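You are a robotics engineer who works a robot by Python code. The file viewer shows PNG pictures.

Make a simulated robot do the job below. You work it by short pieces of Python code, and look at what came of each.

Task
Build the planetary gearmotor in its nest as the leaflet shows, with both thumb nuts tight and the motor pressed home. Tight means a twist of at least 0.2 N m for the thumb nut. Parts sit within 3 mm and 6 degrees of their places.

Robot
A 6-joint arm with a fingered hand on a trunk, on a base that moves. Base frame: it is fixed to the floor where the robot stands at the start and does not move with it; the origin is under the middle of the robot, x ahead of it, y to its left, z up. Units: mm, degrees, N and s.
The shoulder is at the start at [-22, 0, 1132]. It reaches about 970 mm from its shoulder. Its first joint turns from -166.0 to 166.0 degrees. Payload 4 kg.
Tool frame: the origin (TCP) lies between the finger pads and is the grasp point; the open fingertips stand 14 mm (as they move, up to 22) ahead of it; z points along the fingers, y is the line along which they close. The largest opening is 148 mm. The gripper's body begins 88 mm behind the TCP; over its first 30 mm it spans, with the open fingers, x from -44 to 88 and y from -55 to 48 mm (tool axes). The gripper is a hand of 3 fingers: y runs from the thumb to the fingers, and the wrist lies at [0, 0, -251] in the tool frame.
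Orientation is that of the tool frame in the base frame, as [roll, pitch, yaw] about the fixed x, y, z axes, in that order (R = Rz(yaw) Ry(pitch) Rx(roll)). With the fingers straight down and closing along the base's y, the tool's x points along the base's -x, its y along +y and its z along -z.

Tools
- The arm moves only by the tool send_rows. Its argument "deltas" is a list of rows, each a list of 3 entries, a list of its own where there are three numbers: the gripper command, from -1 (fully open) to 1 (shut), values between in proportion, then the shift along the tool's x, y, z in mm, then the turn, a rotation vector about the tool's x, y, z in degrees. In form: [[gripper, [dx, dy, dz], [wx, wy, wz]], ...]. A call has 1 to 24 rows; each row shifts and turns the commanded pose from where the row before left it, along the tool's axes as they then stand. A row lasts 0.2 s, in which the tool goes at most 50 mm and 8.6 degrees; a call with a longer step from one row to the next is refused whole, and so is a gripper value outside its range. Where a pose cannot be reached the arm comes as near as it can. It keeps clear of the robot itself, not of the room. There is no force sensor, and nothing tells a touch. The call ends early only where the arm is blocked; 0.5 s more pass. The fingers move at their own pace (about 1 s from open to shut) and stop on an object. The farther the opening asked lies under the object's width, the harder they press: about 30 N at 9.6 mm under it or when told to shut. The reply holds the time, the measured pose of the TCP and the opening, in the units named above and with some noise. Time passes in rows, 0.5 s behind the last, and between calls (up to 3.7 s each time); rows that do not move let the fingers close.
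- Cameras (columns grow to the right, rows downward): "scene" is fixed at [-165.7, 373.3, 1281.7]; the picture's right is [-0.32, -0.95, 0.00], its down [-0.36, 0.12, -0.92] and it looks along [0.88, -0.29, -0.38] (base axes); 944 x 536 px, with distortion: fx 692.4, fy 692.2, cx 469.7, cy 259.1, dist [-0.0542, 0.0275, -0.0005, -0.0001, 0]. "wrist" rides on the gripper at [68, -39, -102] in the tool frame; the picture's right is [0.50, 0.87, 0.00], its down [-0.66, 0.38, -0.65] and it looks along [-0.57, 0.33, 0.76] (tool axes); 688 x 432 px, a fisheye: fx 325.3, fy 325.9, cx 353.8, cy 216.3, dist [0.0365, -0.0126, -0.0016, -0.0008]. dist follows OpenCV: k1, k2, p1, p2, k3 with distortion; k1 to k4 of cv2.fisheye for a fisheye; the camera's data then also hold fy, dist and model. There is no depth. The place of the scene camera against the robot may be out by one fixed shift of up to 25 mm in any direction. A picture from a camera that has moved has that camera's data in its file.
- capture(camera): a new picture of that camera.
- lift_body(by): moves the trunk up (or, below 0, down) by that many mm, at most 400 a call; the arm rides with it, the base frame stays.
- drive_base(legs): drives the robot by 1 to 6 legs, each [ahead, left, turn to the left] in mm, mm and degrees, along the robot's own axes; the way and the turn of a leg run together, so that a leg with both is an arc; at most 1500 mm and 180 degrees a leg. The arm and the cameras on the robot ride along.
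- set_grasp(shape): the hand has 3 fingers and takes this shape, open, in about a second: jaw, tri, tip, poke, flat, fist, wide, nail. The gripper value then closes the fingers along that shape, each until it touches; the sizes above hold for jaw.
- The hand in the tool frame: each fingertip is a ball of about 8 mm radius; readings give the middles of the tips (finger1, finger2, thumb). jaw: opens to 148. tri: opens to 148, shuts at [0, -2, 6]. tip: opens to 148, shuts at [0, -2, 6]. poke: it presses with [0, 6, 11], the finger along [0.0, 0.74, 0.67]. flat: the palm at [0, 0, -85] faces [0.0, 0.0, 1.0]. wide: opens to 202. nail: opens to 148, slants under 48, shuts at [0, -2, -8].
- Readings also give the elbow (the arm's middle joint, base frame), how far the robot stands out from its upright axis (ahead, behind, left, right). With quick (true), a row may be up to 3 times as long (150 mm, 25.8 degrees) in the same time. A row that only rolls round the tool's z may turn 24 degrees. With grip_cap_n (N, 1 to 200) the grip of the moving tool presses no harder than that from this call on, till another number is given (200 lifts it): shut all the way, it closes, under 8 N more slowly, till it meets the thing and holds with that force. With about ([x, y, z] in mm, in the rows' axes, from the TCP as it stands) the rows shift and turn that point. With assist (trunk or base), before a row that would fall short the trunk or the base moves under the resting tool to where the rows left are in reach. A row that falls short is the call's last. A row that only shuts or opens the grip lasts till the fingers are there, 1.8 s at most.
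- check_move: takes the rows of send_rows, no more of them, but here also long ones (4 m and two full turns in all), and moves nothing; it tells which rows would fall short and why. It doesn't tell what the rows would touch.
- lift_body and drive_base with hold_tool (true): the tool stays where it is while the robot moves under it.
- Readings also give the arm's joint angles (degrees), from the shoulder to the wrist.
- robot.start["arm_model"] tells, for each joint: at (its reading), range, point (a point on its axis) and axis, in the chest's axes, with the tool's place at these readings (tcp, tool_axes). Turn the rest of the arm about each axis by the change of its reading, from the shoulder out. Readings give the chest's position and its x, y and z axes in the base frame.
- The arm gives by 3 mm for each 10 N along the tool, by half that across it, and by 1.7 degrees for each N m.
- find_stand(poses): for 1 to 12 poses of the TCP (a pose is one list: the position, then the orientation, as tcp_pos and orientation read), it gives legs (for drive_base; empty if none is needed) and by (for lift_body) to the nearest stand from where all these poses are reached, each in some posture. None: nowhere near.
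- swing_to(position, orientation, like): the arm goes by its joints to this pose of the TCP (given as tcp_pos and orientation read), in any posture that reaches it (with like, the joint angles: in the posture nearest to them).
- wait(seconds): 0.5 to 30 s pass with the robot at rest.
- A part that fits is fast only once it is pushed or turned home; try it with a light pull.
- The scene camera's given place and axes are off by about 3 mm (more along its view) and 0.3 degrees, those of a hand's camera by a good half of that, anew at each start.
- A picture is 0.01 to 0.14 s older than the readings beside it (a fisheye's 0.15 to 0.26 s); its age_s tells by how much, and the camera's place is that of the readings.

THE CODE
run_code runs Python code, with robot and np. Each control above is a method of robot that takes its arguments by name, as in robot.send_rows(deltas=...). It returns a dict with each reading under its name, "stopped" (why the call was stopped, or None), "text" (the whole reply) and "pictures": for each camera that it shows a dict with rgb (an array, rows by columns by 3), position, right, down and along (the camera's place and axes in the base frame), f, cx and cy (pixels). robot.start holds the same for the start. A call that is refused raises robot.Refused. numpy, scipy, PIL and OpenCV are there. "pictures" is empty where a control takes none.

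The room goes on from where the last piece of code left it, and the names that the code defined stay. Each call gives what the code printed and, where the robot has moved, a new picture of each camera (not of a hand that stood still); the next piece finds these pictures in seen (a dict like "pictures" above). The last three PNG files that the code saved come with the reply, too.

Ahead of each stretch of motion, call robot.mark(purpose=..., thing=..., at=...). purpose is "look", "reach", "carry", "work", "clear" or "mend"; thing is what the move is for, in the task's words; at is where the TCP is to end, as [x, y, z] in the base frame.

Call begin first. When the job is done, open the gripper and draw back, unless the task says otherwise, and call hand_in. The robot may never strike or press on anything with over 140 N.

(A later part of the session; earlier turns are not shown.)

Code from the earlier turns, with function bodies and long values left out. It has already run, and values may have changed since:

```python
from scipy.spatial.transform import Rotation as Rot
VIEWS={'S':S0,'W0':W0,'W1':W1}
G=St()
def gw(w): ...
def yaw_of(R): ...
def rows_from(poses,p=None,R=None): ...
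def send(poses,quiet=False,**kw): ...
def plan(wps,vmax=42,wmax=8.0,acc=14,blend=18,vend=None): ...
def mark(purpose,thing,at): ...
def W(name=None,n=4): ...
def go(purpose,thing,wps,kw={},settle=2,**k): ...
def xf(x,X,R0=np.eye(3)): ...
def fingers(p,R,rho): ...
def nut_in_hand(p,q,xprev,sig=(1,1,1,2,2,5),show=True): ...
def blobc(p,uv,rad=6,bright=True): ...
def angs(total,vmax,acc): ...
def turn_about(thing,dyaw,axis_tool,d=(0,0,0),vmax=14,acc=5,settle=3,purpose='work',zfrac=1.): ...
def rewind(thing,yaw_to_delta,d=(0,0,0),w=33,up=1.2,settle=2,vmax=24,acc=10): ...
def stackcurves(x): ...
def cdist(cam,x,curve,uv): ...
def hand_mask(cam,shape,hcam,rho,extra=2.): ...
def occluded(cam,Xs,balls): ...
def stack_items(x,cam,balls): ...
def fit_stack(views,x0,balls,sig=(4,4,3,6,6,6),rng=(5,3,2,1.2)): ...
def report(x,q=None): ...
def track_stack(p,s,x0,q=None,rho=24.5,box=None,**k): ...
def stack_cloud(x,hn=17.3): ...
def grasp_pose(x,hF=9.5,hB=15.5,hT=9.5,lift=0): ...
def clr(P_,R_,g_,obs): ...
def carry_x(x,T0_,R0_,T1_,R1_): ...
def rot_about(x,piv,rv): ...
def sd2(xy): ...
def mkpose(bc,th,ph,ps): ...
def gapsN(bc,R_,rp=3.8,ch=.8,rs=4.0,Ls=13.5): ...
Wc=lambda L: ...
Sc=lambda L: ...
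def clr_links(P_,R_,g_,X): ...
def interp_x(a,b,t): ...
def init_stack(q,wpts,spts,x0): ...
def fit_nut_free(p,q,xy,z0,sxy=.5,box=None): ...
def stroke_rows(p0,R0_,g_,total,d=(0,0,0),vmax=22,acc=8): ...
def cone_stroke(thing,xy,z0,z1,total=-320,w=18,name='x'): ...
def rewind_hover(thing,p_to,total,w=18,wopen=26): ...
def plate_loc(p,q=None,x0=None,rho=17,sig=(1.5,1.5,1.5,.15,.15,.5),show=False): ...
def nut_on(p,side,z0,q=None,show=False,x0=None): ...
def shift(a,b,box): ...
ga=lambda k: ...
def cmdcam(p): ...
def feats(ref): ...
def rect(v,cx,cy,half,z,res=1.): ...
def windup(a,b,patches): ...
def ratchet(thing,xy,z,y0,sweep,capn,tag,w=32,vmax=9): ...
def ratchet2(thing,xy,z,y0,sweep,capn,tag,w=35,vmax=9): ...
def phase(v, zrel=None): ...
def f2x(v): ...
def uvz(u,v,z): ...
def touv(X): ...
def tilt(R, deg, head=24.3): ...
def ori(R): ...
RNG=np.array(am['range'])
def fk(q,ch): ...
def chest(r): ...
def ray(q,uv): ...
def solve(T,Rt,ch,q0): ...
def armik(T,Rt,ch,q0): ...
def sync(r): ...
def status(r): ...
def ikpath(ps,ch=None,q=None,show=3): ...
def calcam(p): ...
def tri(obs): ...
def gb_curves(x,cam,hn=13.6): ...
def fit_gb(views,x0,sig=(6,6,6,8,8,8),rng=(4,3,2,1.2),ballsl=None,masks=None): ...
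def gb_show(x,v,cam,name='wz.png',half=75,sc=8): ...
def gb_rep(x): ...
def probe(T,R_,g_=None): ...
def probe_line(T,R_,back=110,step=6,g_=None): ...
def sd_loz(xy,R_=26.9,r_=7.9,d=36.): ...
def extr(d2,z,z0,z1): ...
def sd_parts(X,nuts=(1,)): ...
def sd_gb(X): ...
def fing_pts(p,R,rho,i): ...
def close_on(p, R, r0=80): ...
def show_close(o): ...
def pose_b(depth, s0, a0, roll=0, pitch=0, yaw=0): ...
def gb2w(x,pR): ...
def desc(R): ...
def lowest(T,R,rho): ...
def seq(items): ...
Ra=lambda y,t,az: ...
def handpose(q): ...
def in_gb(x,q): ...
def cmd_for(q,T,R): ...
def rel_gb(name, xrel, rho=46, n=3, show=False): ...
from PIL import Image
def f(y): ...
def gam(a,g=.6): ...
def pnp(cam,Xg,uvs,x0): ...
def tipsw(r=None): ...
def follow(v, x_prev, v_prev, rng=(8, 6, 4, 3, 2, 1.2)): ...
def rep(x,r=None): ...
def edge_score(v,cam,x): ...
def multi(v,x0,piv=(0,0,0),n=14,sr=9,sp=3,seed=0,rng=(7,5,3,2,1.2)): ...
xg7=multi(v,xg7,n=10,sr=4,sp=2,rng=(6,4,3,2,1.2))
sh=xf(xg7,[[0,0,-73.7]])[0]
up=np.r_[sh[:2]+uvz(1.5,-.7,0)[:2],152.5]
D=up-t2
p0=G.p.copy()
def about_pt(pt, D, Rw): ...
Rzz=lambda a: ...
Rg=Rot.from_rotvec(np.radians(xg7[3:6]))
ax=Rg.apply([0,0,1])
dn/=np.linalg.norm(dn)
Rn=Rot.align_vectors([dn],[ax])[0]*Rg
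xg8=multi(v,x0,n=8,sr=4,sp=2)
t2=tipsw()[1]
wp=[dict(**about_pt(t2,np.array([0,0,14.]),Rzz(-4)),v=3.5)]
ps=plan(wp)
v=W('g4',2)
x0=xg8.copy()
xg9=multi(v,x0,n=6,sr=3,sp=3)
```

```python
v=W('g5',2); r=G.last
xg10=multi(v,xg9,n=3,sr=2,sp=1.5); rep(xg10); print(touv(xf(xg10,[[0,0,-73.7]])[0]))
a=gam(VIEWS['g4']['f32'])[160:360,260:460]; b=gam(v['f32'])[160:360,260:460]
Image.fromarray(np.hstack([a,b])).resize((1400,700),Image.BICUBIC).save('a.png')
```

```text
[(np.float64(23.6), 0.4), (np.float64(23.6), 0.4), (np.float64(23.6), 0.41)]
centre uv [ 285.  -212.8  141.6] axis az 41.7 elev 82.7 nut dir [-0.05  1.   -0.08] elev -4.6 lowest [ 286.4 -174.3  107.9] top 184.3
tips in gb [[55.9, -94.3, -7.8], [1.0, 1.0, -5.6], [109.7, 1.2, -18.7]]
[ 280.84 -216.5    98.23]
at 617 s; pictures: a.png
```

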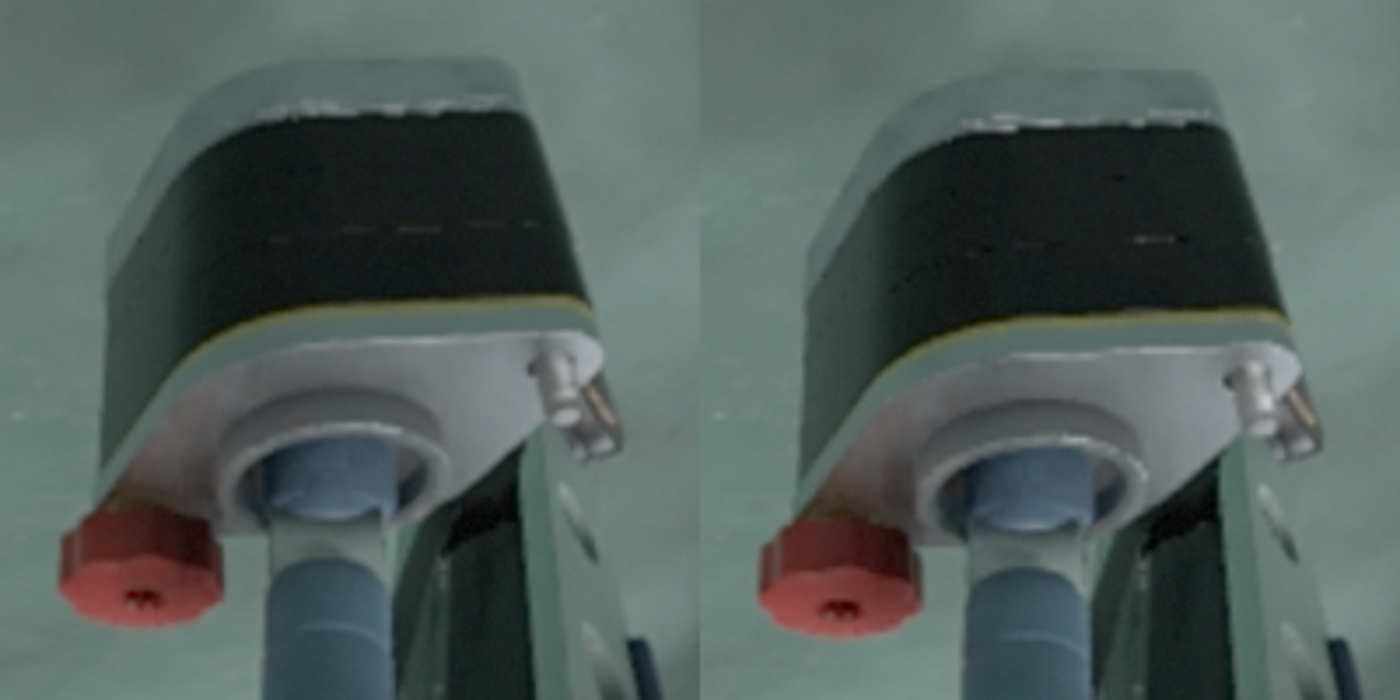

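```python
out=[]
xp=xg10
for i in range(3):
    r=robot.wait(seconds=3); G.last=r
    v=W('g6_%d'%i,3); xp=multi(v,xp,n=2,sr=1,sp=1); print(r['time'],r['tcp_pos'],r['fingertips'][1]); rep(xp); print(touv(xf(xp,[[0,0,-73.7]])[0])); out.append(gam(v['f32'])[160:360,260:460])
xg11=xp
Image.fromarray(np.hstack(out)).resize((1500,500),Image.BICUBIC).save('a.png')
```

```text
[(np.float64(23.1), 0.43), (np.float64(23.1), 0.43)]
619.6 [412.6, -76.0, 162.9] [-54.9, 32.1, 5.7]
centre uv [ 284.1 -212.1  141.6] axis az 32.8 elev 82.0 nut dir [-0.04  1.   -0.07] elev -4.1 lowest [ 302.7 -199.5  108.2] top 184.1
tips in gb [[56.7, -94.6, -5.7], [0.9, 0.0, -5.8], [110.9, 1.3, -16.3]]
[ 279.   -215.39   98.36]
[(np.float64(23.3), 0.41), (np.float64(23.3), 0.41)]
622.6 [412.6, -76.0, 162.9] [-54.9, 31.0, 3.9]
centre uv [ 284.6 -212.3  141.1] axis az 32.4 elev 82.1 nut dir [-0.04  1.   -0.07] elev -4.0 lowest [ 303.3 -199.6  107.7] top 183.7
tips in gb [[56.3, -94.3, -5.1], [1.5, 0.8, -3.7], [110.3, 1.6, -15.9]]
[ 279.56 -215.49   97.86]
[(np.float64(23.7), 0.44), (np.float64(23.7), 0.44)]
625.9 [412.6, -76.0, 162.8] [-56.5, 32.6, 5.9]
centre uv [ 282.7 -212.2  142. ] axis az 28.0 elev 80.9 nut dir [-0.04  1.   -0.07] elev -3.9 lowest [ 302.  -202.1  108.2] top 184.7
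tips in gb [[57.4, -94.5, -4.5], [0.6, 1.3, -6.2], [110.9, 0.9, -14.4]]
[ 276.61 -215.48   98.86]
at 626 s; pictures: scene, wrist, a.png
```

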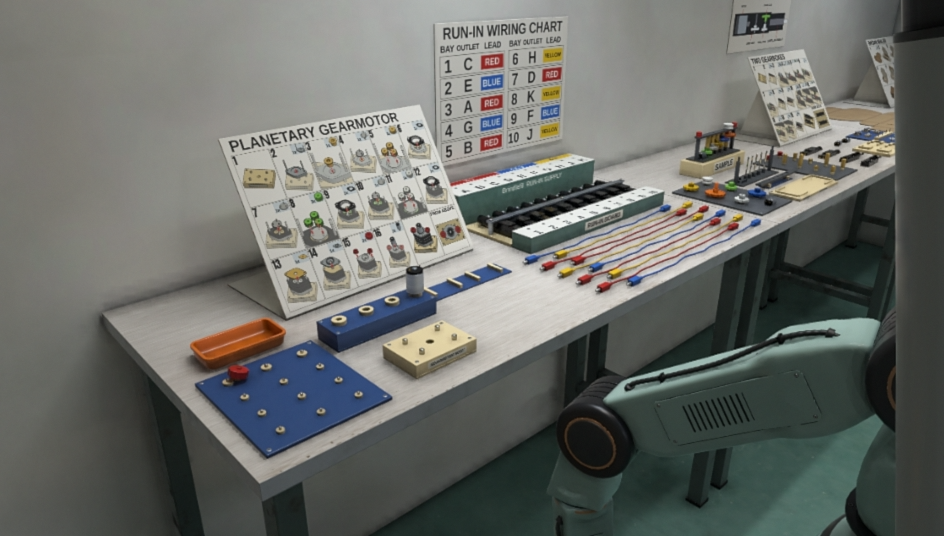

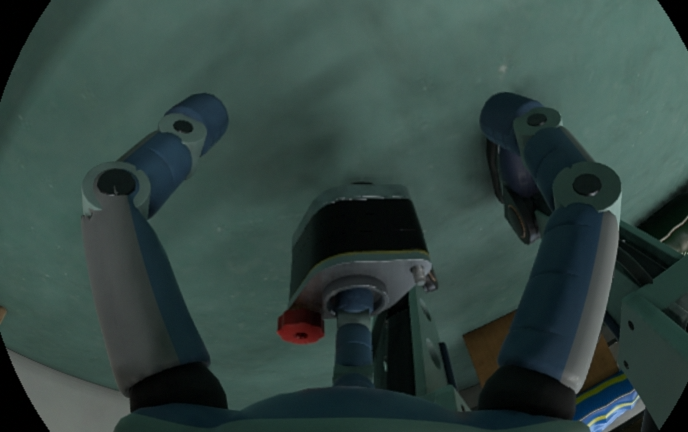

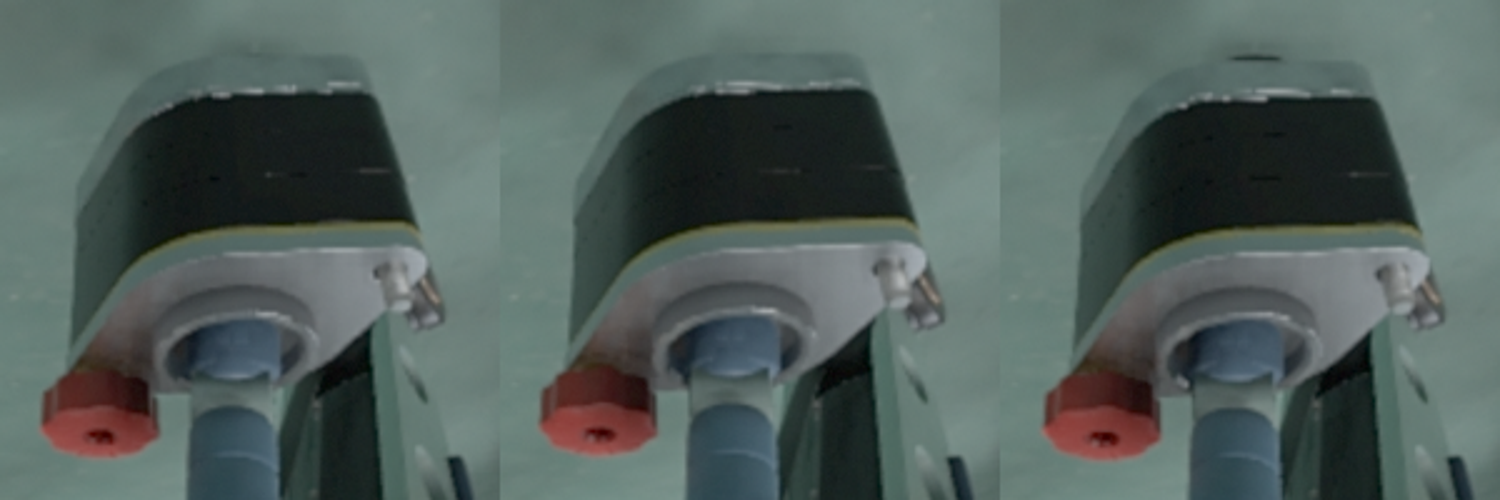

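```python
for j in robot.start['arm_model']['joints'] if 'joints' in robot.start['arm_model'] else []: print(j)
for i,L_ in enumerate(G.log[-42:]):
    d=L_[3]; print(i-42,d['time'],touv(np.array(d['tcp_pos'])).round(0),round(yaw_of(L_[1])),d['joint angles'],d.get('trunk travel left (down, up)'),d.get('robot x, y, heading'),d.get('chest position'))
```

```text
-42 542.0 [ 657. -106.  877.] 6 [-10.5, 30.1, 0.0, 112.2, -2.9, 30.5, 121.0] [-281.0, 36.0] [280.0, -85.6, 24.7] [234.0, -106.4, 1135.8]
-41 542.2 [ 657. -106.  877.] 6 [-10.5, 30.1, 0.0, 112.2, -2.9, 30.5, 121.0] [-281.0, 36.0] [280.0, -85.6, 24.7] [234.1, -106.4, 1135.8]
-40 543.2 [ 657. -104.  880.] 6 [-10.5, 30.0, 0.0, 112.2, -2.8, 30.7, 121.1] [-281.0, 36.0] [280.0, -85.6, 24.7] [233.8, -106.3, 1135.8]
-39 544.8 [ 657. -104.  880.] 33 [-10.5, 30.0, 0.0, 112.1, -2.8, 30.6, 94.1] [-281.0, 36.0] [280.0, -85.6, 24.7] [233.6, -106.2, 1135.8]
-38 546.5 [ 658. -106.  878.] 33 [-10.5, 30.1, 0.0, 112.1, -2.9, 30.6, 94.2] [-281.0, 36.0] [280.0, -85.6, 24.7] [234.1, -106.4, 1135.8]
-37 548.2 [ 657. -105.  880.] 1 [-10.4, 30.0, 0.0, 112.2, -2.3, 30.6, 125.1] [-281.0, 36.0] [280.0, -85.6, 24.7] [234.2, -106.3, 1135.8]
-36 548.6 [ 657. -105.  880.] 1 [-10.4, 30.0, 0.0, 112.2, -2.4, 30.6, 125.2] [-281.0, 36.0] [280.0, -85.6, 24.7] [234.2, -106.4, 1135.8]
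-35 551.0 [ 657. -105.  881.] 32 [-10.5, 29.8, 0.0, 112.1, -2.5, 30.9, 94.8] [-281.0, 36.0] [280.0, -85.6, 24.7] [233.9, -106.4, 1135.8]
-34 552.4 [ 657. -105.  880.] 32 [-10.4, 30.0, 0.0, 112.1, -2.4, 30.9, 94.8] [-281.0, 36.0] [280.0, -85.6, 24.7] [233.6, -106.2, 1135.8]
-33 554.2 [ 657. -105.  880.] 1 [-10.4, 30.0, 0.0, 112.1, -2.2, 30.8, 125.2] [-281.0, 36.0] [280.0, -85.6, 24.7] [233.5, -106.2, 1135.8]
-32 555.0 [ 658. -106.  880.] 1 [-10.3, 30.0, 0.0, 112.0, -2.2, 30.9, 125.0] [-281.0, 36.0] [280.0, -85.6, 24.7] [233.8, -106.1, 1135.8]
-31 556.1 [ 659. -105.  885.] 1 [-10.3, 29.6, 0.0, 111.9, -2.0, 31.0, 125.2] [-281.0, 36.0] [280.0, -85.6, 24.7] [233.4, -106.5, 1136.0]
-30 556.8 [ 659. -105.  884.] 1 [-10.4, 29.4, 0.0, 111.9, -2.3, 31.3, 125.7] [-281.0, 36.0] [280.0, -85.6, 24.7] [233.1, -107.1, 1135.7]
-29 557.7 [ 657. -107.  896.] 1 [-10.4, 28.1, 0.0, 112.1, -2.5, 32.7, 125.7] [-281.0, 36.0] [280.0, -85.6, 24.7] [233.8, -105.1, 1136.3]
-28 558.6 [ 657. -106.  896.] 1 [-10.4, 28.1, 0.0, 112.0, -2.5, 32.7, 125.7] [-281.0, 36.0] [280.0, -85.6, 24.7] [233.8, -105.1, 1136.3]
-27 558.9 [ 657. -106.  896.] 1 [-10.4, 28.1, 0.0, 112.0, -2.5, 32.7, 125.7] [-281.0, 36.0] [280.0, -85.6, 24.7] [233.8, -105.1, 1136.3]
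-26 561.0 [ 656. -106.  881.] 35 [-10.4, 29.7, 0.0, 112.5, -2.7, 30.6, 92.2] [-281.0, 36.0] [280.0, -85.6, 24.7] [233.7, -105.2, 1136.3]
-25 561.7 [ 656. -106.  877.] 35 [-10.4, 29.9, 0.0, 112.6, -2.7, 30.2, 92.1] [-281.0, 36.0] [280.0, -85.6, 24.7] [233.7, -105.2, 1136.3]
-24 562.8 [ 656. -105.  877.] 35 [-10.4, 30.0, 0.0, 112.6, -2.8, 30.2, 92.2] [-281.0, 36.0] [280.0, -85.6, 24.7] [233.9, -105.1, 1136.3]
-23 564.5 [ 657. -105.  877.] 9 [-10.5, 30.3, 0.0, 112.2, -2.7, 30.4, 117.7] [-281.0, 36.0] [280.0, -85.6, 24.7] [233.9, -105.1, 1136.3]
-22 565.2 [ 657. -105.  877.] 9 [-10.5, 30.3, 0.0, 112.1, -2.7, 30.5, 117.6] [-281.0, 36.0] [280.0, -85.6, 24.7] [234.0, -105.0, 1136.3]
-21 565.8 [ 658. -105.  877.] 9 [-10.5, 30.3, 0.0, 112.1, -2.7, 30.5, 117.5] [-281.0, 36.0] [280.0, -85.6, 24.7] [234.0, -105.0, 1136.3]
-20 566.3 [ 657. -106.  878.] 9 [-10.5, 30.3, 0.0, 112.1, -2.7, 30.5, 117.5] [-281.0, 36.0] [280.0, -85.6, 24.7] [234.1, -105.0, 1136.3]
-19 568.0 [ 657. -106.  878.] 4 [-10.4, 30.3, 0.0, 112.0, -2.4, 30.6, 122.8] [-281.0, 36.0] [280.0, -85.6, 24.7] [233.8, -105.1, 1136.3]
-18 569.1 [ 657. -106.  878.] 4 [-10.4, 30.3, 0.0, 112.0, -2.4, 30.6, 122.8] [-281.0, 36.0] [280.0, -85.6, 24.7] [233.7, -105.1, 1136.3]
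-17 569.6 [ 657. -106.  878.] 4 [-10.4, 30.3, 0.0, 112.0, -2.5, 30.6, 122.8] [-281.0, 36.0] [280.0, -85.6, 24.7] [233.8, -105.1, 1136.3]
-16 572.9 [500. -53. 906.] 84 [-25.0, 14.8, 0.0, 137.7, -9.0, 21.0, 63.3] [-281.0, 36.0] [280.0, -85.6, 24.7] [233.8, -105.1, 1136.3]
-15 583.6 [ 417. -140.  215.] 86 [-21.7, 80.9, 0.0, 81.9, -14.0, 26.4, 66.3] [0.0, 317.0] [235.5, -217.0, 24.6] [194.8, -234.9, 859.0]
-14 591.1 [ 399. -171.  201.] 279 [-19.3, 99.7, 0.0, 61.9, -19.9, 26.9, -123.4] [-100.0, 217.0] [235.5, -217.0, 24.6] [175.7, -243.1, 955.0]
-13 593.4 [ 322. -204.  176.] 336 [-17.2, 101.3, 0.0, 77.6, -78.1, 7.8, -124.9] [-100.0, 217.0] [235.5, -217.0, 24.6] [175.7, -243.2, 955.0]
-12 595.2 [ 307. -213.  123.] 337 [-16.7, 111.0, 0.0, 64.4, -55.6, 10.0, -149.6] [-100.0, 217.0] [235.5, -217.0, 24.6] [175.7, -243.2, 955.0]
-11 596.1 [ 307. -212.  122.] 336 [-16.0, 111.1, 0.0, 65.0, -61.6, 8.2, -144.0] [-100.0, 217.0] [235.5, -217.0, 24.6] [175.7, -243.2, 955.0]
-10 596.8 [ 307. -211.  124.] 337 [-17.3, 110.9, 0.0, 64.1, -52.7, 10.9, -152.0] [-100.0, 217.0] [235.5, -217.0, 24.6] [175.7, -243.3, 955.0]
-9 602.3 [ 308. -210.  124.] 337 [-17.3, 111.0, 0.0, 63.9, -53.5, 11.0, -151.2] [-100.0, 217.0] [235.5, -217.0, 24.6] [175.7, -243.2, 955.0]
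-8 603.5 [ 310. -209.  138.] 337 [-17.5, 108.2, 0.0, 68.3, -59.6, 10.0, -144.8] [-100.0, 217.0] [235.5, -217.0, 24.6] [175.8, -243.1, 955.0]
-7 606.9 [ 309. -209.  141.] 337 [-17.5, 108.0, 0.0, 68.6, -60.4, 9.9, -143.9] [-100.0, 217.0] [235.5, -217.0, 24.6] [175.8, -243.1, 955.0]
-6 607.7 [ 307. -210.  132.] 337 [-17.3, 109.6, 0.0, 66.3, -56.9, 10.3, -147.7] [-100.0, 217.0] [235.5, -217.0, 24.6] [175.8, -243.1, 955.0]
-5 609.8 [ 308. -209.  135.] 337 [-17.3, 108.9, 0.0, 67.1, -56.0, 10.4, -148.7] [-100.0, 217.0] [235.5, -217.0, 24.6] [175.7, -243.3, 955.0]
-4 610.6 [ 308. -211.  135.] 337 [-17.2, 109.0, 0.0, 67.1, -55.7, 10.3, -149.0] [-100.0, 217.0] [235.5, -217.0, 24.6] [175.7, -243.2, 954.9]
-3 612.3 [ 316. -214.  143.] 337 [-16.8, 107.3, 0.0, 69.0, -60.0, 10.1, -145.0] [-100.0, 217.0] [235.5, -217.0, 24.6] [175.7, -243.2, 955.0]
-2 614.9 [ 344. -236.  154.] 331 [-12.1, 105.0, 0.0, 68.7, -43.5, 10.8, -160.5] [-100.0, 217.0] [235.5, -217.0, 24.6] [175.7, -243.2, 955.0]
-1 616.4 [ 345. -239.  163.] 327 [-11.5, 103.1, 0.0, 71.8, -48.9, 9.4, -151.4] [-100.0, 217.0] [235.5, -217.0, 24.6] [175.8, -243.1, 955.0]
at 626 s; pictures: none, as the robot has not moved
```

```python
print(RNG)
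def meas(r=None):
    r=r or G.last; return np.array(r['tcp_pos']),Rot.from_euler('xyz',r['orientation'],degrees=True).as_matrix()
def inhand(x,r=None):
    T,R_=meas(r); return R_.T@(x[:3]-T),R_.T@Rot.from_rotvec(np.radians(x[3:6])).as_matrix()
def gb_at(T,R_,HG): return np.r_[T+R_@HG[0],np.degrees(Rot.from_matrix(R_@HG[1]).as_rotvec())]
HG=inhand(xg11); print(HG[0].round(1),HG[1].round(3))
T,R_=meas(); z=-R_[:,2]; zu=touv(z); print('tool lean',np.degrees(np.arccos(z[2])).round(1),np.degrees(np.arctan2(zu[1],zu[0])).round(1)); zu=touv(-G.R[:,2]); print('cmd lean',np.degrees(np.arccos(zu[2])).round(1),np.degrees(np.arctan2(zu[1],zu[0])).round(1))
print(np.abs(Ra(326.6,13,25)-G.R).max())
def wpg(pg,R_,**k): return dict(p=np.array(pg)-R_@HG[0],R=R_,**k)
wp=[wpg(uvz(345,-200,200),Ra(300,14,18),v=14),wpg(uvz(410,-190,260),Ra(270,12,15),v=20),wpg(uvz(430,-185,420),Ra(240,7,15),v=26)]
ps=plan(wp,wmax=5,acc=5,blend=30); print(len(ps)); print(robot.check_move(deltas=rows_from(ps[:24]))['text'][:300]); q_=ikpath(ps,show=2)
```

```text
[[-164.  164.]
 [ -84.  118.]
 [   0.    0.]
 [   2.  147.]
 [-164.  164.]
 [-115.  115.]
 [-172.  172.]]
[-55.6  34.3  -0.2] [[ 0.51 -0.86  0.01]
 [-0.86 -0.5   0.09]
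 [-0.07 -0.05 -1.  ]]
tool lean 14.1 31.3
cmd lean 12.5 23.7
0.009097315399948708
22
every row is in reach
fingertips at the last pose, as now bent (base frame): [[418.0, -73.0, 432.0], [471.0, 23.0, 415.0], [527.0, -73.0, 421.0]]
0 [-10, 103, 0, 73, -51, 6, -150] e 0.0 elbow [ 406. -233.  754.] wrist [ 392. -222.  406.] tcp [ 341. -244.  162.]
2 [-9, 101, 0, 73, -38, 8, -155] e 0.0 elbow [ 412. -236.  764.] wrist [ 408. -225.  416.] tcp [ 355. -247.  172.]
4 [-8, 99, 0, 73, -27, 10, -157] e 0.0 elbow [ 420. -241.  776.] wrist [ 427. -230.  429.] tcp [ 371. -250.  185.]
6 [-7, 97, 0, 74, -22, 11, -155] e 0.0 elbow [ 427. -245.  789.] wrist [ 442. -234.  442.] tcp [ 385. -252.  199.]
8 [-7, 93, 0, 78, -21, 10, -147] e 0.0 elbow [ 436. -248.  810.] wrist [ 452. -237.  463.] tcp [ 397. -253.  219.]
10 [-6, 90, 0, 81, -20, 10, -138] e 0.0 elbow [ 445. -250.  833.] wrist [ 461. -239.  485.] tcp [ 408. -254.  241.]
12 [-6, 86, 0, 86, -21, 9, -128] e 0.0 elbow [ 452. -251.  859.] wrist [ 466. -241.  511.] tcp [ 416. -254.  266.]
14 [-6, 79, 0, 95, -32, 5, -108] e 0.0 elbow [ 460. -250.  904.] wrist [ 459. -241.  556.] tcp [ 415. -252.  310.]
16 [-7, 71, 0, 105, -79, 2, -52] e 0.0 elbow [ 463. -248.  955.] wrist [ 449. -240.  607.] tcp [ 410. -249.  360.]
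18 [-7, 65, 0, 112, -124, 3, 2] e 0.0 elbow [ 460. -246.  995.] wrist [ 440. -239.  648.] tcp [ 407. -247.  400.]
20 [-8, 61, 0, 116, -135, 4, 17] e 0.0 elbow [ 456. -245. 1017.] wrist [ 435. -238.  670.] tcp [ 405. -245.  421.]
21 [-8, 61, 0, 116, -136, 4, 18] e 0.0 elbow [ 456. -245. 1020.] wrist [ 435. -237.  674.] tcp [ 405. -245.  425.]
at 626 s; pictures: scene, wrist
```

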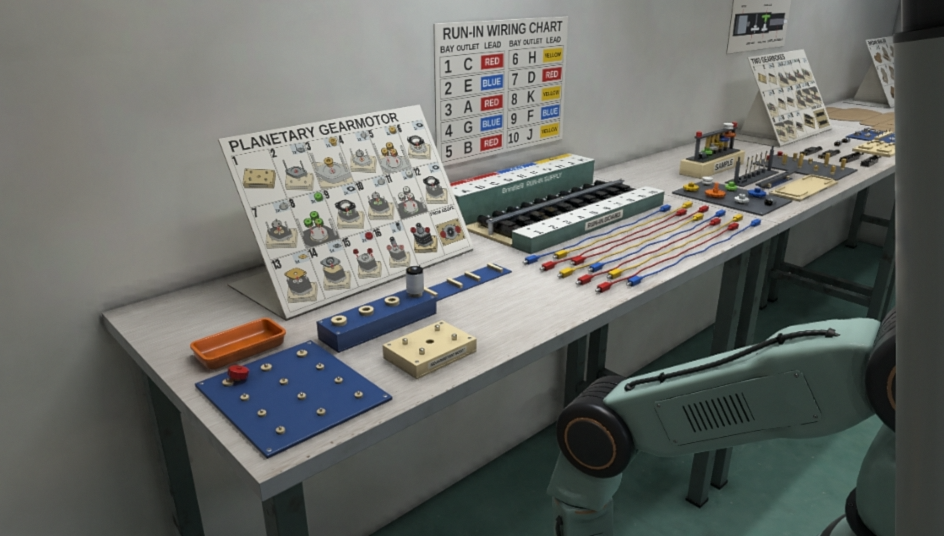

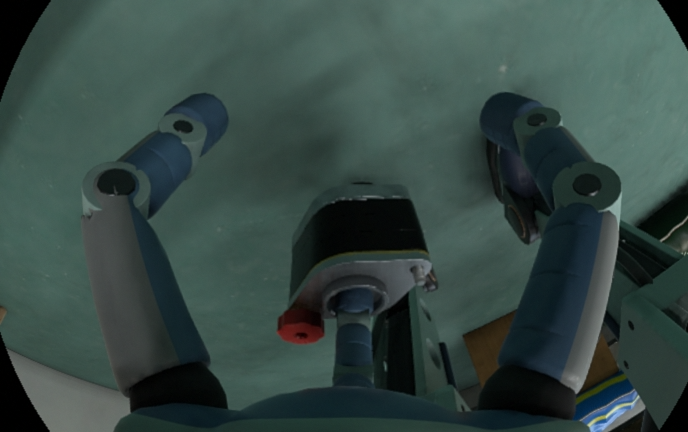

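```python
d=G.log[-19][3]; print(d['chest axes'],d['chest position'],d['robot x, y, heading'])
chU=(np.array(d['chest position'])+[235.5-280,-217+85.6,0],np.array(d['chest axes']).T)
wp1=[wpg(uvz(345,-200,200),Ra(298,15,15),v=14),wpg(uvz(415,-185,275),Ra(255,16,12),v=20)]
ps=plan(wp1,wmax=5,acc=5,blend=30); print(len(ps)); print(robot.check_move(deltas=rows_from(ps[:24]))['text'][:300]); q_=ikpath(ps,show=3)
sav=(G.p.copy(),G.R.copy())
G.p,G.R=ps[-1][0]+[0,0,181],ps[-1][1]
NESTC=np.array([658.1,141.0,801.8]); print(touv(NESTC))
wp2=[wpg(uvz(440,-175,640),Ra(210,17,12),v=30),wpg(uvz(455,-160,925),Ra(165,8,12),v=30),wpg(NESTC+[0,0,125],Ra(144,0,12),v=22)]
ps2=plan(wp2,wmax=5,acc=5,blend=45); print(len(ps2)); q2=ikpath(ps2,ch=chU,q=q_[-1],show=2)
G.p,G.R=sav
```

```text
[[0.9009, 0.4155, -0.1256], [-0.4188, 0.9081, 0.0], [0.1141, 0.0526, 0.9921]] [233.8, -105.1, 1136.3] [280.0, -85.6, 24.7]
18
every row is in reach
fingertips at the last pose, as now bent (base frame): [[432.0, -93.0, 299.0], [456.0, 11.0, 271.0], [534.0, -68.0, 269.0]]
0 [-10, 103, 0, 73, -50, 6, -150] e 0.0 elbow [ 405. -233.  753.] wrist [ 392. -222.  406.] tcp [ 341. -244.  162.]
3 [-8, 101, 0, 73, -29, 9, -160] e 0.0 elbow [ 415. -240.  768.] wrist [ 417. -228.  420.] tcp [ 360. -249.  177.]
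6 [-7, 98, 0, 73, -17, 12, -160] e 0.0 elbow [ 424. -247.  784.] wrist [ 442. -236.  437.] tcp [ 379. -252.  194.]
9 [-7, 93, 0, 77, -16, 13, -147] e 0.0 elbow [ 436. -247.  810.] wrist [ 454. -236.  463.] tcp [ 390. -252.  221.]
12 [-7, 89, 0, 82, -14, 13, -135] e 0.0 elbow [ 446. -247.  838.] wrist [ 464. -235.  491.] tcp [ 398. -251.  250.]
15 [-7, 85, 0, 85, -12, 13, -124] e 0.0 elbow [ 453. -247.  863.] wrist [ 473. -235.  516.] tcp [ 405. -250.  275.]
17 [-7, 84, 0, 86, -12, 14, -121] e 0.0 elbow [ 454. -247.  869.] wrist [ 475. -235.  522.] tcp [ 407. -250.  281.]
[ 657.82 -142.31  801.8 ]
33
0 [-8, 89, 0, 89, -11, 11, -121] e 0.0 elbow [ 469. -241. 1054.] wrist [ 474. -235.  706.] tcp [ 407. -249.  465.]
2 [-8, 86, 0, 92, -11, 10, -116] e 0.0 elbow [ 472. -237. 1072.] wrist [ 473. -231.  724.] tcp [ 405. -246.  483.]
4 [-9, 81, 0, 98, -11, 10, -107] e 0.0 elbow [ 475. -231. 1104.] wrist [ 471. -225.  756.] tcp [ 403. -240.  515.]
6 [-10, 75, 0, 105, -10, 10, -97] e 0.0 elbow [ 475. -224. 1146.] wrist [ 468. -217.  798.] tcp [ 399. -232.  558.]
8 [-12, 69, 0, 111, -8, 10, -88] e 0.0 elbow [ 469. -217. 1189.] wrist [ 466. -209.  841.] tcp [ 395. -224.  601.]
10 [-13, 62, 0, 116, -6, 12, -79] e 0.0 elbow [ 459. -212. 1233.] wrist [ 463. -201.  885.] tcp [ 392. -216.  645.]
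12 [-15, 53, 0, 122, -2, 13, -72] e 0.0 elbow [ 438. -209. 1286.] wrist [ 457. -193.  939.] tcp [ 391. -205.  698.]
14 [-17, 43, 0, 128, 0, 16, -62] e 0.0 elbow [ 405. -209. 1343.] wrist [ 450. -183. 1000.] tcp [ 391. -192.  756.]
16 [-19, 33, 0, 132, 0, 20, -51] e 0.0 elbow [ 362. -214. 1395.] wrist [ 442. -171. 1060.] tcp [ 391. -178.  814.]
18 [-22, 23, 0, 133, -1, 27, -38] e 0.0 elbow [ 313. -224. 1439.] wrist [ 434. -159. 1119.] tcp [ 391. -165.  872.]
20 [-24, 16, 0, 132, -2, 33, -25] e 0.0 elbow [ 275. -235. 1463.] wrist [ 434. -146. 1167.] tcp [ 399. -153.  918.]
22 [-24, 16, 0, 128, -2, 36, -21] e 0.0 elbow [ 276. -235. 1463.] wrist [ 456. -139. 1181.] tcp [ 427. -144.  932.]
24 [-23, 20, 0, 121, -2, 37, -18] e 0.0 elbow [ 295. -230. 1451.] wrist [ 492. -133. 1181.] tcp [ 470. -136.  931.]
26 [-22, 23, 0, 114, -3, 39, -14] e 0.0 elbow [ 315. -224. 1437.] wrist [ 527. -126. 1180.] tcp [ 513. -128.  929.]
28 [-21, 27, 0, 106, -3, 41, -11] e 0.0 elbow [ 335. -219. 1421.] wrist [ 563. -119. 1179.] tcp [ 556. -120.  928.]
30 [-20, 30, 0, 101, -3, 43, -8] e 0.0 elbow [ 349. -214. 1408.] wrist [ 590. -113. 1178.] tcp [ 588. -113.  927.]
32 [-20, 32, 0, 98, -4, 44, -7] e 0.0 elbow [ 355. -213. 1402.] wrist [ 600. -111. 1177.] tcp [ 600. -111.  927.]
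at 626 s; pictures: scene, wrist
```

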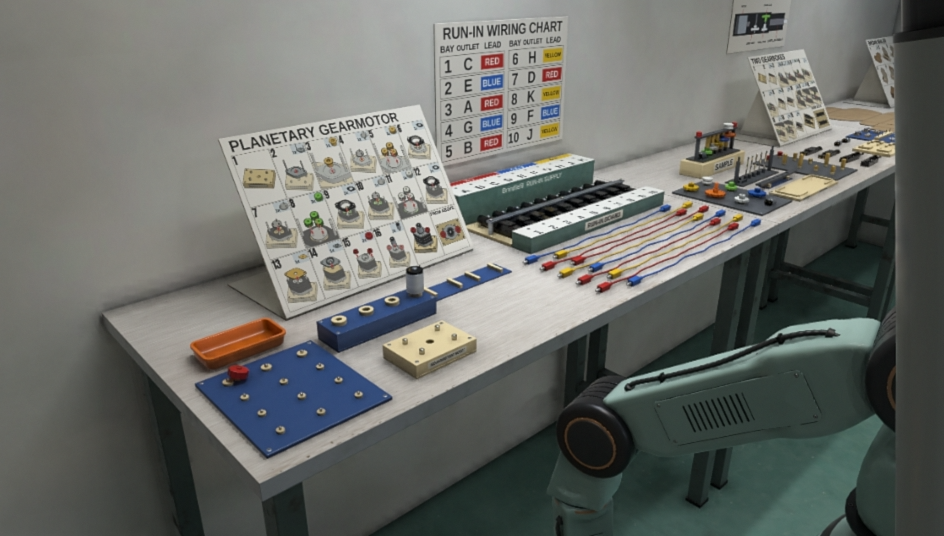

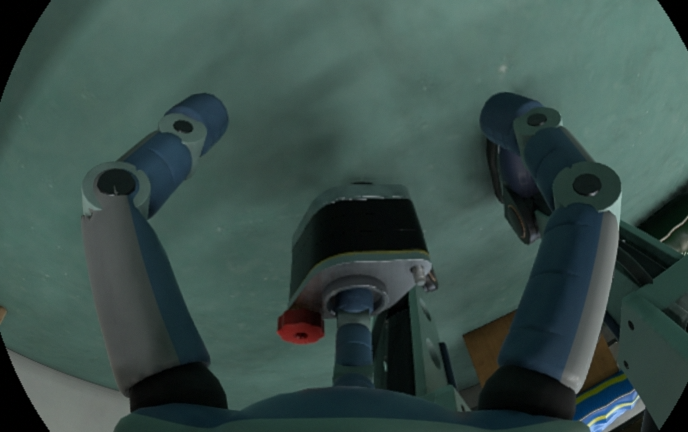

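```python
ps=plan(wp1,wmax=5,acc=5,blend=30); mark('mend','gearbox',ps[-1][0]); r=send(ps+[ps[-1]])
v=W('g7',2); x=multi(v,gb_at(*meas(),HG),n=3,sr=2,sp=1); rep(x); HG2=inhand(x); print(HG2[0].round(1),HG2[1].round(3)); gb_show(x,v,calcam(v),half=110,sc=4)
```

```text
t 630.1 tcp [476.1 -49.7 285.3] cmd [473.75 -59.99 280.87] err [ 2.35 10.29  4.43] rot err [-2.49 -0.15  0.27] yaw 256.1 w 110.1 stopped None
   tips [[54.9, 32.0, 4.9], [-55.0, 31.8, 6.4], [0.6, -63.7, 6.1]] q [-8.8, 83.9, 0.0, 84.4, -16.1, 17.4, -115.3]
[(np.float64(19.0), 0.42), (np.float64(19.0), 0.4), (np.float64(18.9), 0.41)]
centre uv [ 418.1 -178.4  243.4] axis az 28.2 elev 74.9 nut dir [ 0.87  0.43 -0.26] elev -15.1 lowest [ 448.8 -162.5  203. ] top 291.9
tips in gb [[48.5, -105.1, -0.5], [2.4, -5.3, -3.7], [112.3, -15.8, -8.2]]
[-60.8  32.    2.6] [[ 0.42 -0.91  0.02]
 [-0.91 -0.42  0.06]
 [-0.05 -0.04 -1.  ]]
at 630 s; pictures: scene, wrist, wz.png
```

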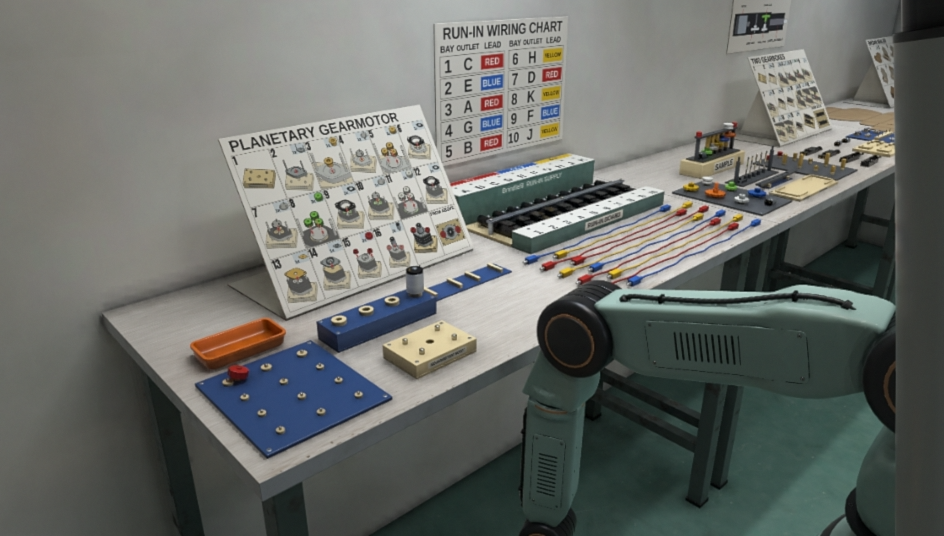

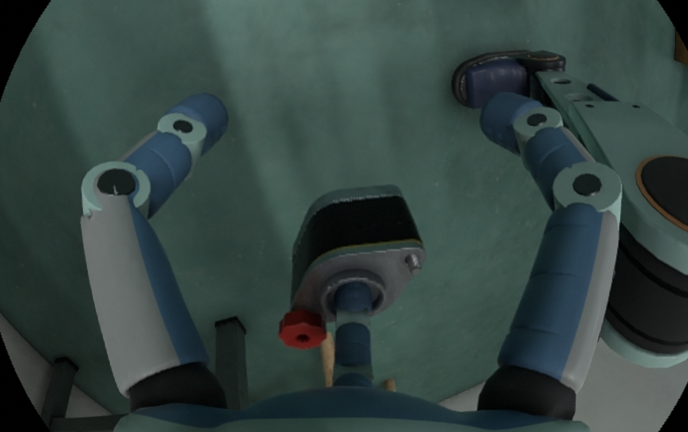

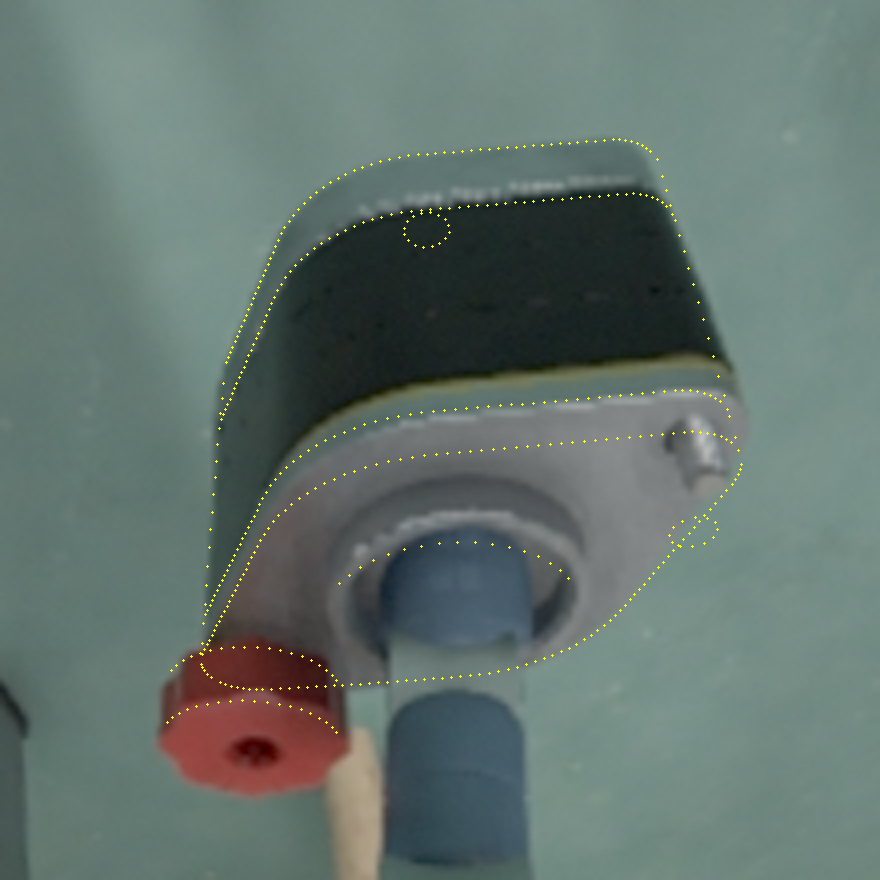

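```python
v=W('g8',3)
x=multi(v,gb_at(*meas(),HG),n=16,sr=7,sp=2,rng=(6,4,3,2,1.2)); x=multi(v,x,n=5,sr=2,sp=1.5,seed=3); rep(x); HG2=inhand(x); print(HG2[0].round(1),HG2[1].round(3)); gb_show(x,v,calcam(v),half=110,sc=4)
a=gam(VIEWS['g6_2']['f32'])[160:360,260:460]; b=gam(VIEWS['g7']['f32'])[160:360,260:460]; c=gam(v['f32'])[160:360,260:460]
Image.fromarray(np.hstack([a,b,c])).resize((1500,500),Image.BICUBIC).save('a.png'); print(v['r'].get('time'))
```

```text
[(np.float64(20.4), 0.38), (np.float64(19.4), 0.38), (np.float64(18.7), 0.38), (np.float64(18.6), 0.37), (np.float64(15.7), 0.41)]
[(np.float64(22.7), 0.41), (np.float64(22.7), 0.42), (np.float64(22.7), 0.41), (np.float64(22.7), 0.41), (np.float64(22.7), 0.4)]
centre uv [ 417.9 -178.9  243.6] axis az 10.4 elev 79.8 nut dir [ 0.89  0.42 -0.17] elev -9.9 lowest [ 452.4 -163.2  206.5] top 289.4
tips in gb [[47.2, -100.8, 11.7], [0.6, -2.5, -3.4], [110.6, -11.7, -0.5]]
[-57.   31.4   2.7] [[ 0.43 -0.9   0.12]
 [-0.9  -0.42  0.04]
 [ 0.01 -0.13 -0.99]]
None
at 630 s; pictures: wz.png, a.png
```

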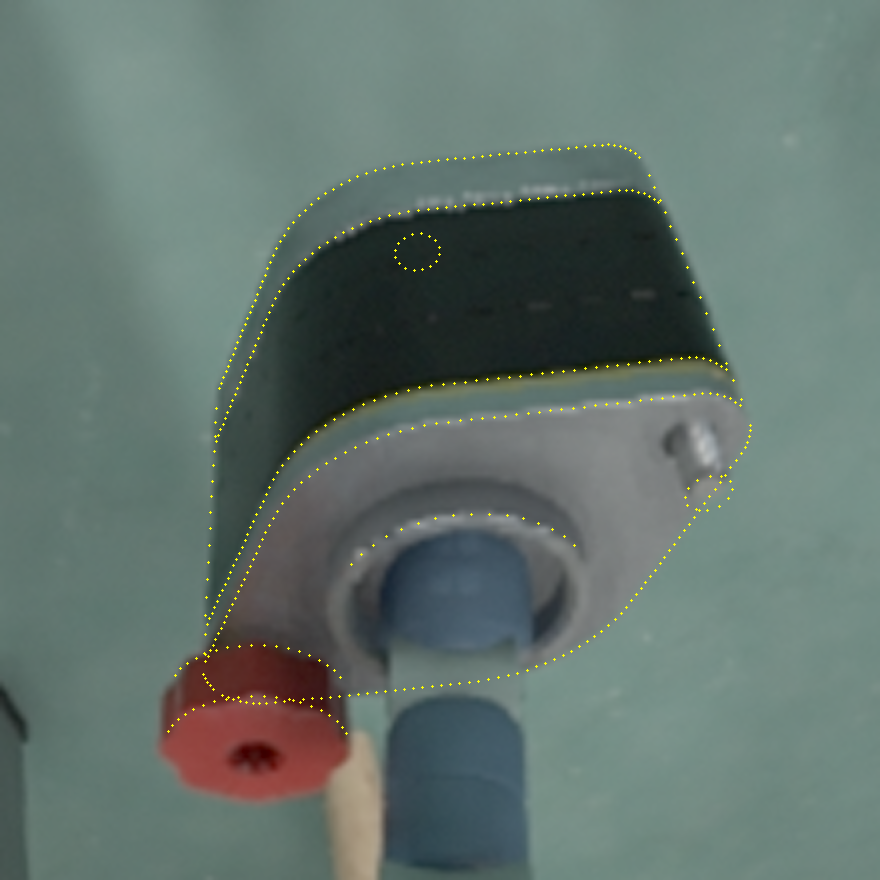

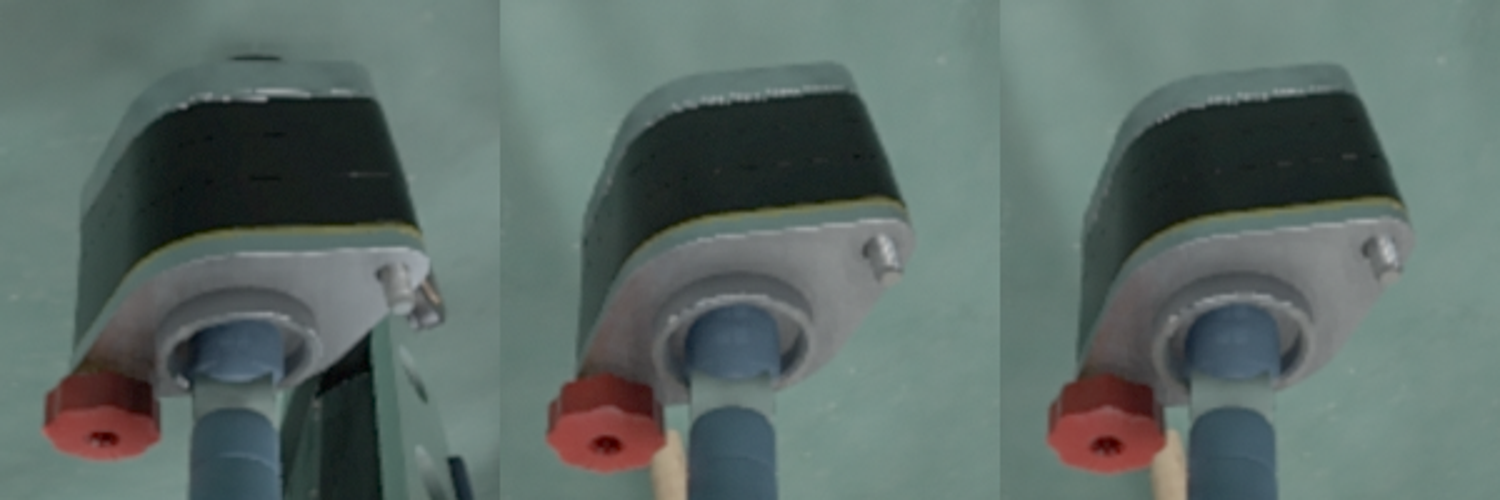

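```python
xg12=x; HG=HG2
G.R=Rot.from_rotvec(np.radians([-2.1,-.15,.35])).as_matrix()@G.R; G.p=np.array(G.last['tcp_pos'])+[0,0,2.7]
sh=xf(xg12,[[0,0,-73.7]])[0]; print(touv(sh), touv(tipsw()))
for tgt in [(322,-240),(312,-235),(305,-225),(315,-255)]:
    D=uvz(*tgt,91)-sh; ps=plan([dict(p=G.p+D,v=8)],acc=3)
    print(tgt,round(np.hypot(tgt[0]-125,tgt[1]+295)),len(ps),robot.check_move(deltas=rows_from(ps[:24]))['text'][:150].replace('\n',' | '))
D=uvz(315,-238,91)-sh; ps=plan([dict(p=G.p+D,v=4)],acc=1.5); q_=ikpath(ps,show=6)
```

```text
[ 410.31 -180.28  200.57] [[ 355.3  -262.94  299.7 ]
 [ 420.59 -179.6   270.17]
 [ 459.19 -283.14  269.58]]
(322, -240) 205 22 every row is in reach | fingertips at the last pose, as now bent (base frame): [[376.0, -185.0, 189.0], [401.0, -82.0, 161.0], [479.0, -160.0, 159.0]]
(312, -235) 196 22 every row is in reach | fingertips at the last pose, as now bent (base frame): [[364.0, -183.0, 189.0], [389.0, -80.0, 161.0], [467.0, -158.0, 159.0]]
(305, -225) 193 22 every row is in reach | fingertips at the last pose, as now bent (base frame): [[355.0, -178.0, 190.0], [379.0, -75.0, 162.0], [458.0, -153.0, 160.0]]
(315, -255) 194 23 every row is in reach | fingertips at the last pose, as now bent (base frame): [[376.0, -201.0, 190.0], [400.0, -97.0, 161.0], [479.0, -175.0, 159.0]]
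0 [-9, 84, 0, 85, -16, 17, -116] e 0.0 elbow [ 453. -235.  872.] wrist [ 483. -219.  526.] tcp [ 413. -242.  287.]
6 [-8, 86, 0, 85, -18, 15, -114] e 0.0 elbow [ 451. -240.  857.] wrist [ 469. -227.  510.] tcp [ 399. -250.  271.]
12 [-7, 88, 0, 84, -21, 13, -112] e 0.0 elbow [ 447. -246.  841.] wrist [ 454. -236.  493.] tcp [ 384. -259.  254.]
18 [-6, 91, 0, 83, -25, 11, -109] e 0.0 elbow [ 442. -253.  824.] wrist [ 440. -245.  477.] tcp [ 369. -268.  237.]
24 [-5, 94, 0, 82, -29, 10, -106] e 0.0 elbow [ 437. -259.  807.] wrist [ 425. -254.  460.] tcp [ 355. -277.  220.]
30 [-4, 97, 0, 80, -34, 9, -102] e 0.0 elbow [ 430. -266.  790.] wrist [ 411. -263.  443.] tcp [ 340. -286.  204.]
36 [-3, 100, 0, 78, -39, 8, -98] e 0.0 elbow [ 422. -274.  773.] wrist [ 396. -272.  426.] tcp [ 325. -295.  187.]
40 [-2, 101, 0, 77, -42, 8, -96] e 0.0 elbow [ 417. -277.  764.] wrist [ 389. -276.  418.] tcp [ 318. -299.  178.]
at 630 s; pictures: scene, wrist
```

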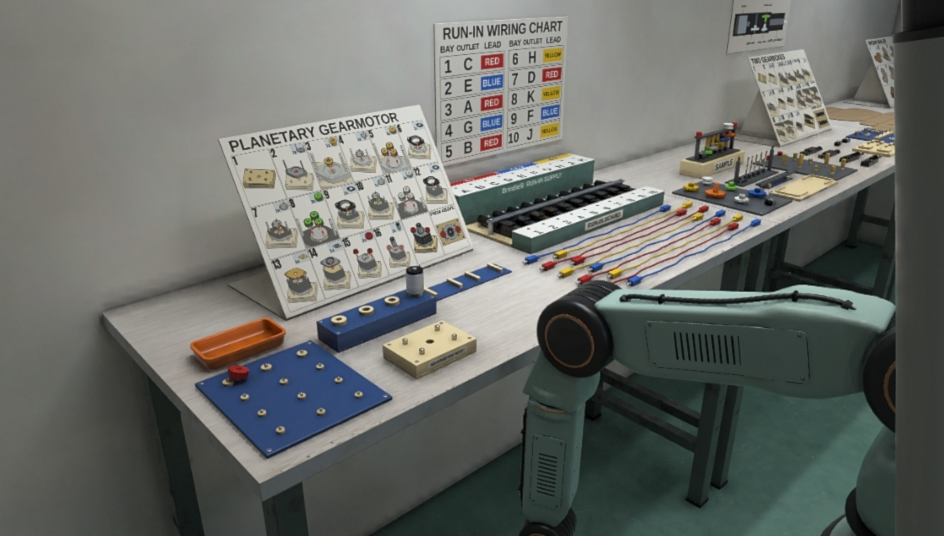

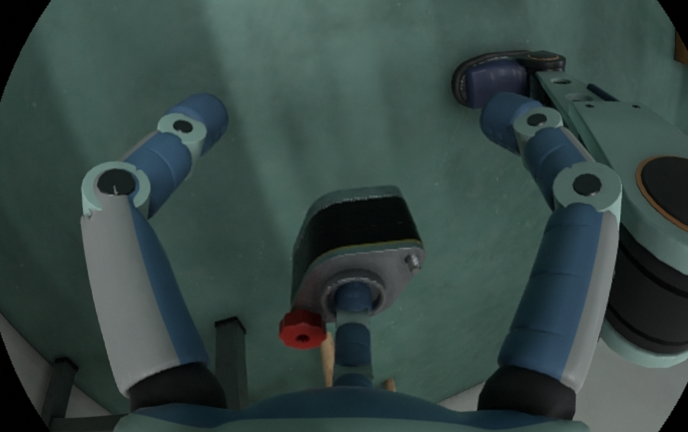

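```python
def propped(shuv,lean_az,nut_side=+1,t=30.5,zd=90):
    # shaft edge on the disc, leaning toward lean_az (uv); nut is 58.1 deg to the left (+1) of the lean
    na=np.radians(lean_az+58.1*nut_side); ey=uvz(np.cos(na),np.sin(na),0); R0=np.stack([np.cross(ey,[0,0,1]),ey,[0,0,1]],1)
    l=uvz(np.cos(np.radians(lean_az)),np.sin(np.radians(lean_az)),0); Rt=Rot.from_rotvec(np.cross([0,0,1],l)*np.radians(t)).as_matrix()
    piv=uvz(*shuv,zd)+4*l; Rg=Rt@R0
    return np.r_[piv+Rt@(-4*l+[0,0,73.7]),np.degrees(Rot.from_matrix(Rg).as_rotvec())]
xp=propped((308,-232),-33); gb_rep(xp)
T_,R_=grasp_pose(xp,32,32,32); print(touv(T_),yaw_of(R_)); 
for h in (32,25): 
    T_,R_=grasp_pose(xp,h,h,h); print(probe(T_,R_,gw(90))); print(armik(T_,R_,chest(G.last),[-5,100,0,60,30,30,-30]))
    print([ (touv(a).round(0).tolist()) for a,b,r_ in fingers(T_,R_,53)[::3]])
Rg=Rot.from_rotvec(np.radians(xp[3:6])).as_matrix()
T_,R_=grasp_pose(xp,32,32,32)
for o in close_on(Rg.T@(T_-xp[:3]),Rg.T@R_): print({k:(np.round(v_,1) if not isinstance(v_,(str,dict)) else v_) for k,v_ in o.items()})
```

```text
centre uv [ 327.1 -244.4  129.7] axis az -33.0 elev 59.5 nut dir [ 0.84  0.46 -0.27] elev -15.6 lowest [ 350.4 -223.1   90.2] top 175.1
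[ 318.99 -252.8   140.02] 135.45546665662505
every row is in reach
(array([  3.83, 113.24,   0.  ,  51.41,  28.55,  33.44, -56.82]), 1.8183510415767043e-13)
[[324.0, -198.0, 148.0], [355.0, -278.0, 106.0], [270.0, -277.0, 150.0]]
would fall short: row 1 (row 1: the arm would meet the robot's body; short by 9.0 mm and 6.0 degrees; no clear posture reaches the last pose from here; with assist the robot looks for a place from which the rows are in reach)
(array([  3.59, 114.56,   0.  ,  49.62,  28.36,  33.81, -56.32]), 3.174348840642228e-13)
[[321.0, -196.0, 142.0], [352.0, -276.0, 100.0], [267.0, -275.0, 144.0]]
{'rho': np.float64(39.3), 'part': 'body', 'pt': array([-26.4,   5.3, -28.8]), 'n': array([-1. ,  0.2,  0. ]), 'j': np.int64(0), 'off': np.float64(18.6), 'hook': np.float64(0.0), 'near': {'body': 0.0}}
{'rho': np.float64(39.3), 'part': 'body', 'pt': array([ 26.4,   5.3, -28.8]), 'n': array([1. , 0.2, 0. ]), 'j': np.int64(0), 'off': np.float64(18.6), 'hook': np.float64(-0.0), 'near': {'body': 0.0}}
{'rho': np.float64(37.9), 'part': 'body', 'pt': array([ -0. , -43.9, -28.3]), 'n': array([ 0., -1.,  0.]), 'j': np.int64(0), 'off': np.float64(0.0), 'hook': np.float64(0.0), 'near': {'body': 0.0}}
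at 630 s; pictures: scene, wrist
```

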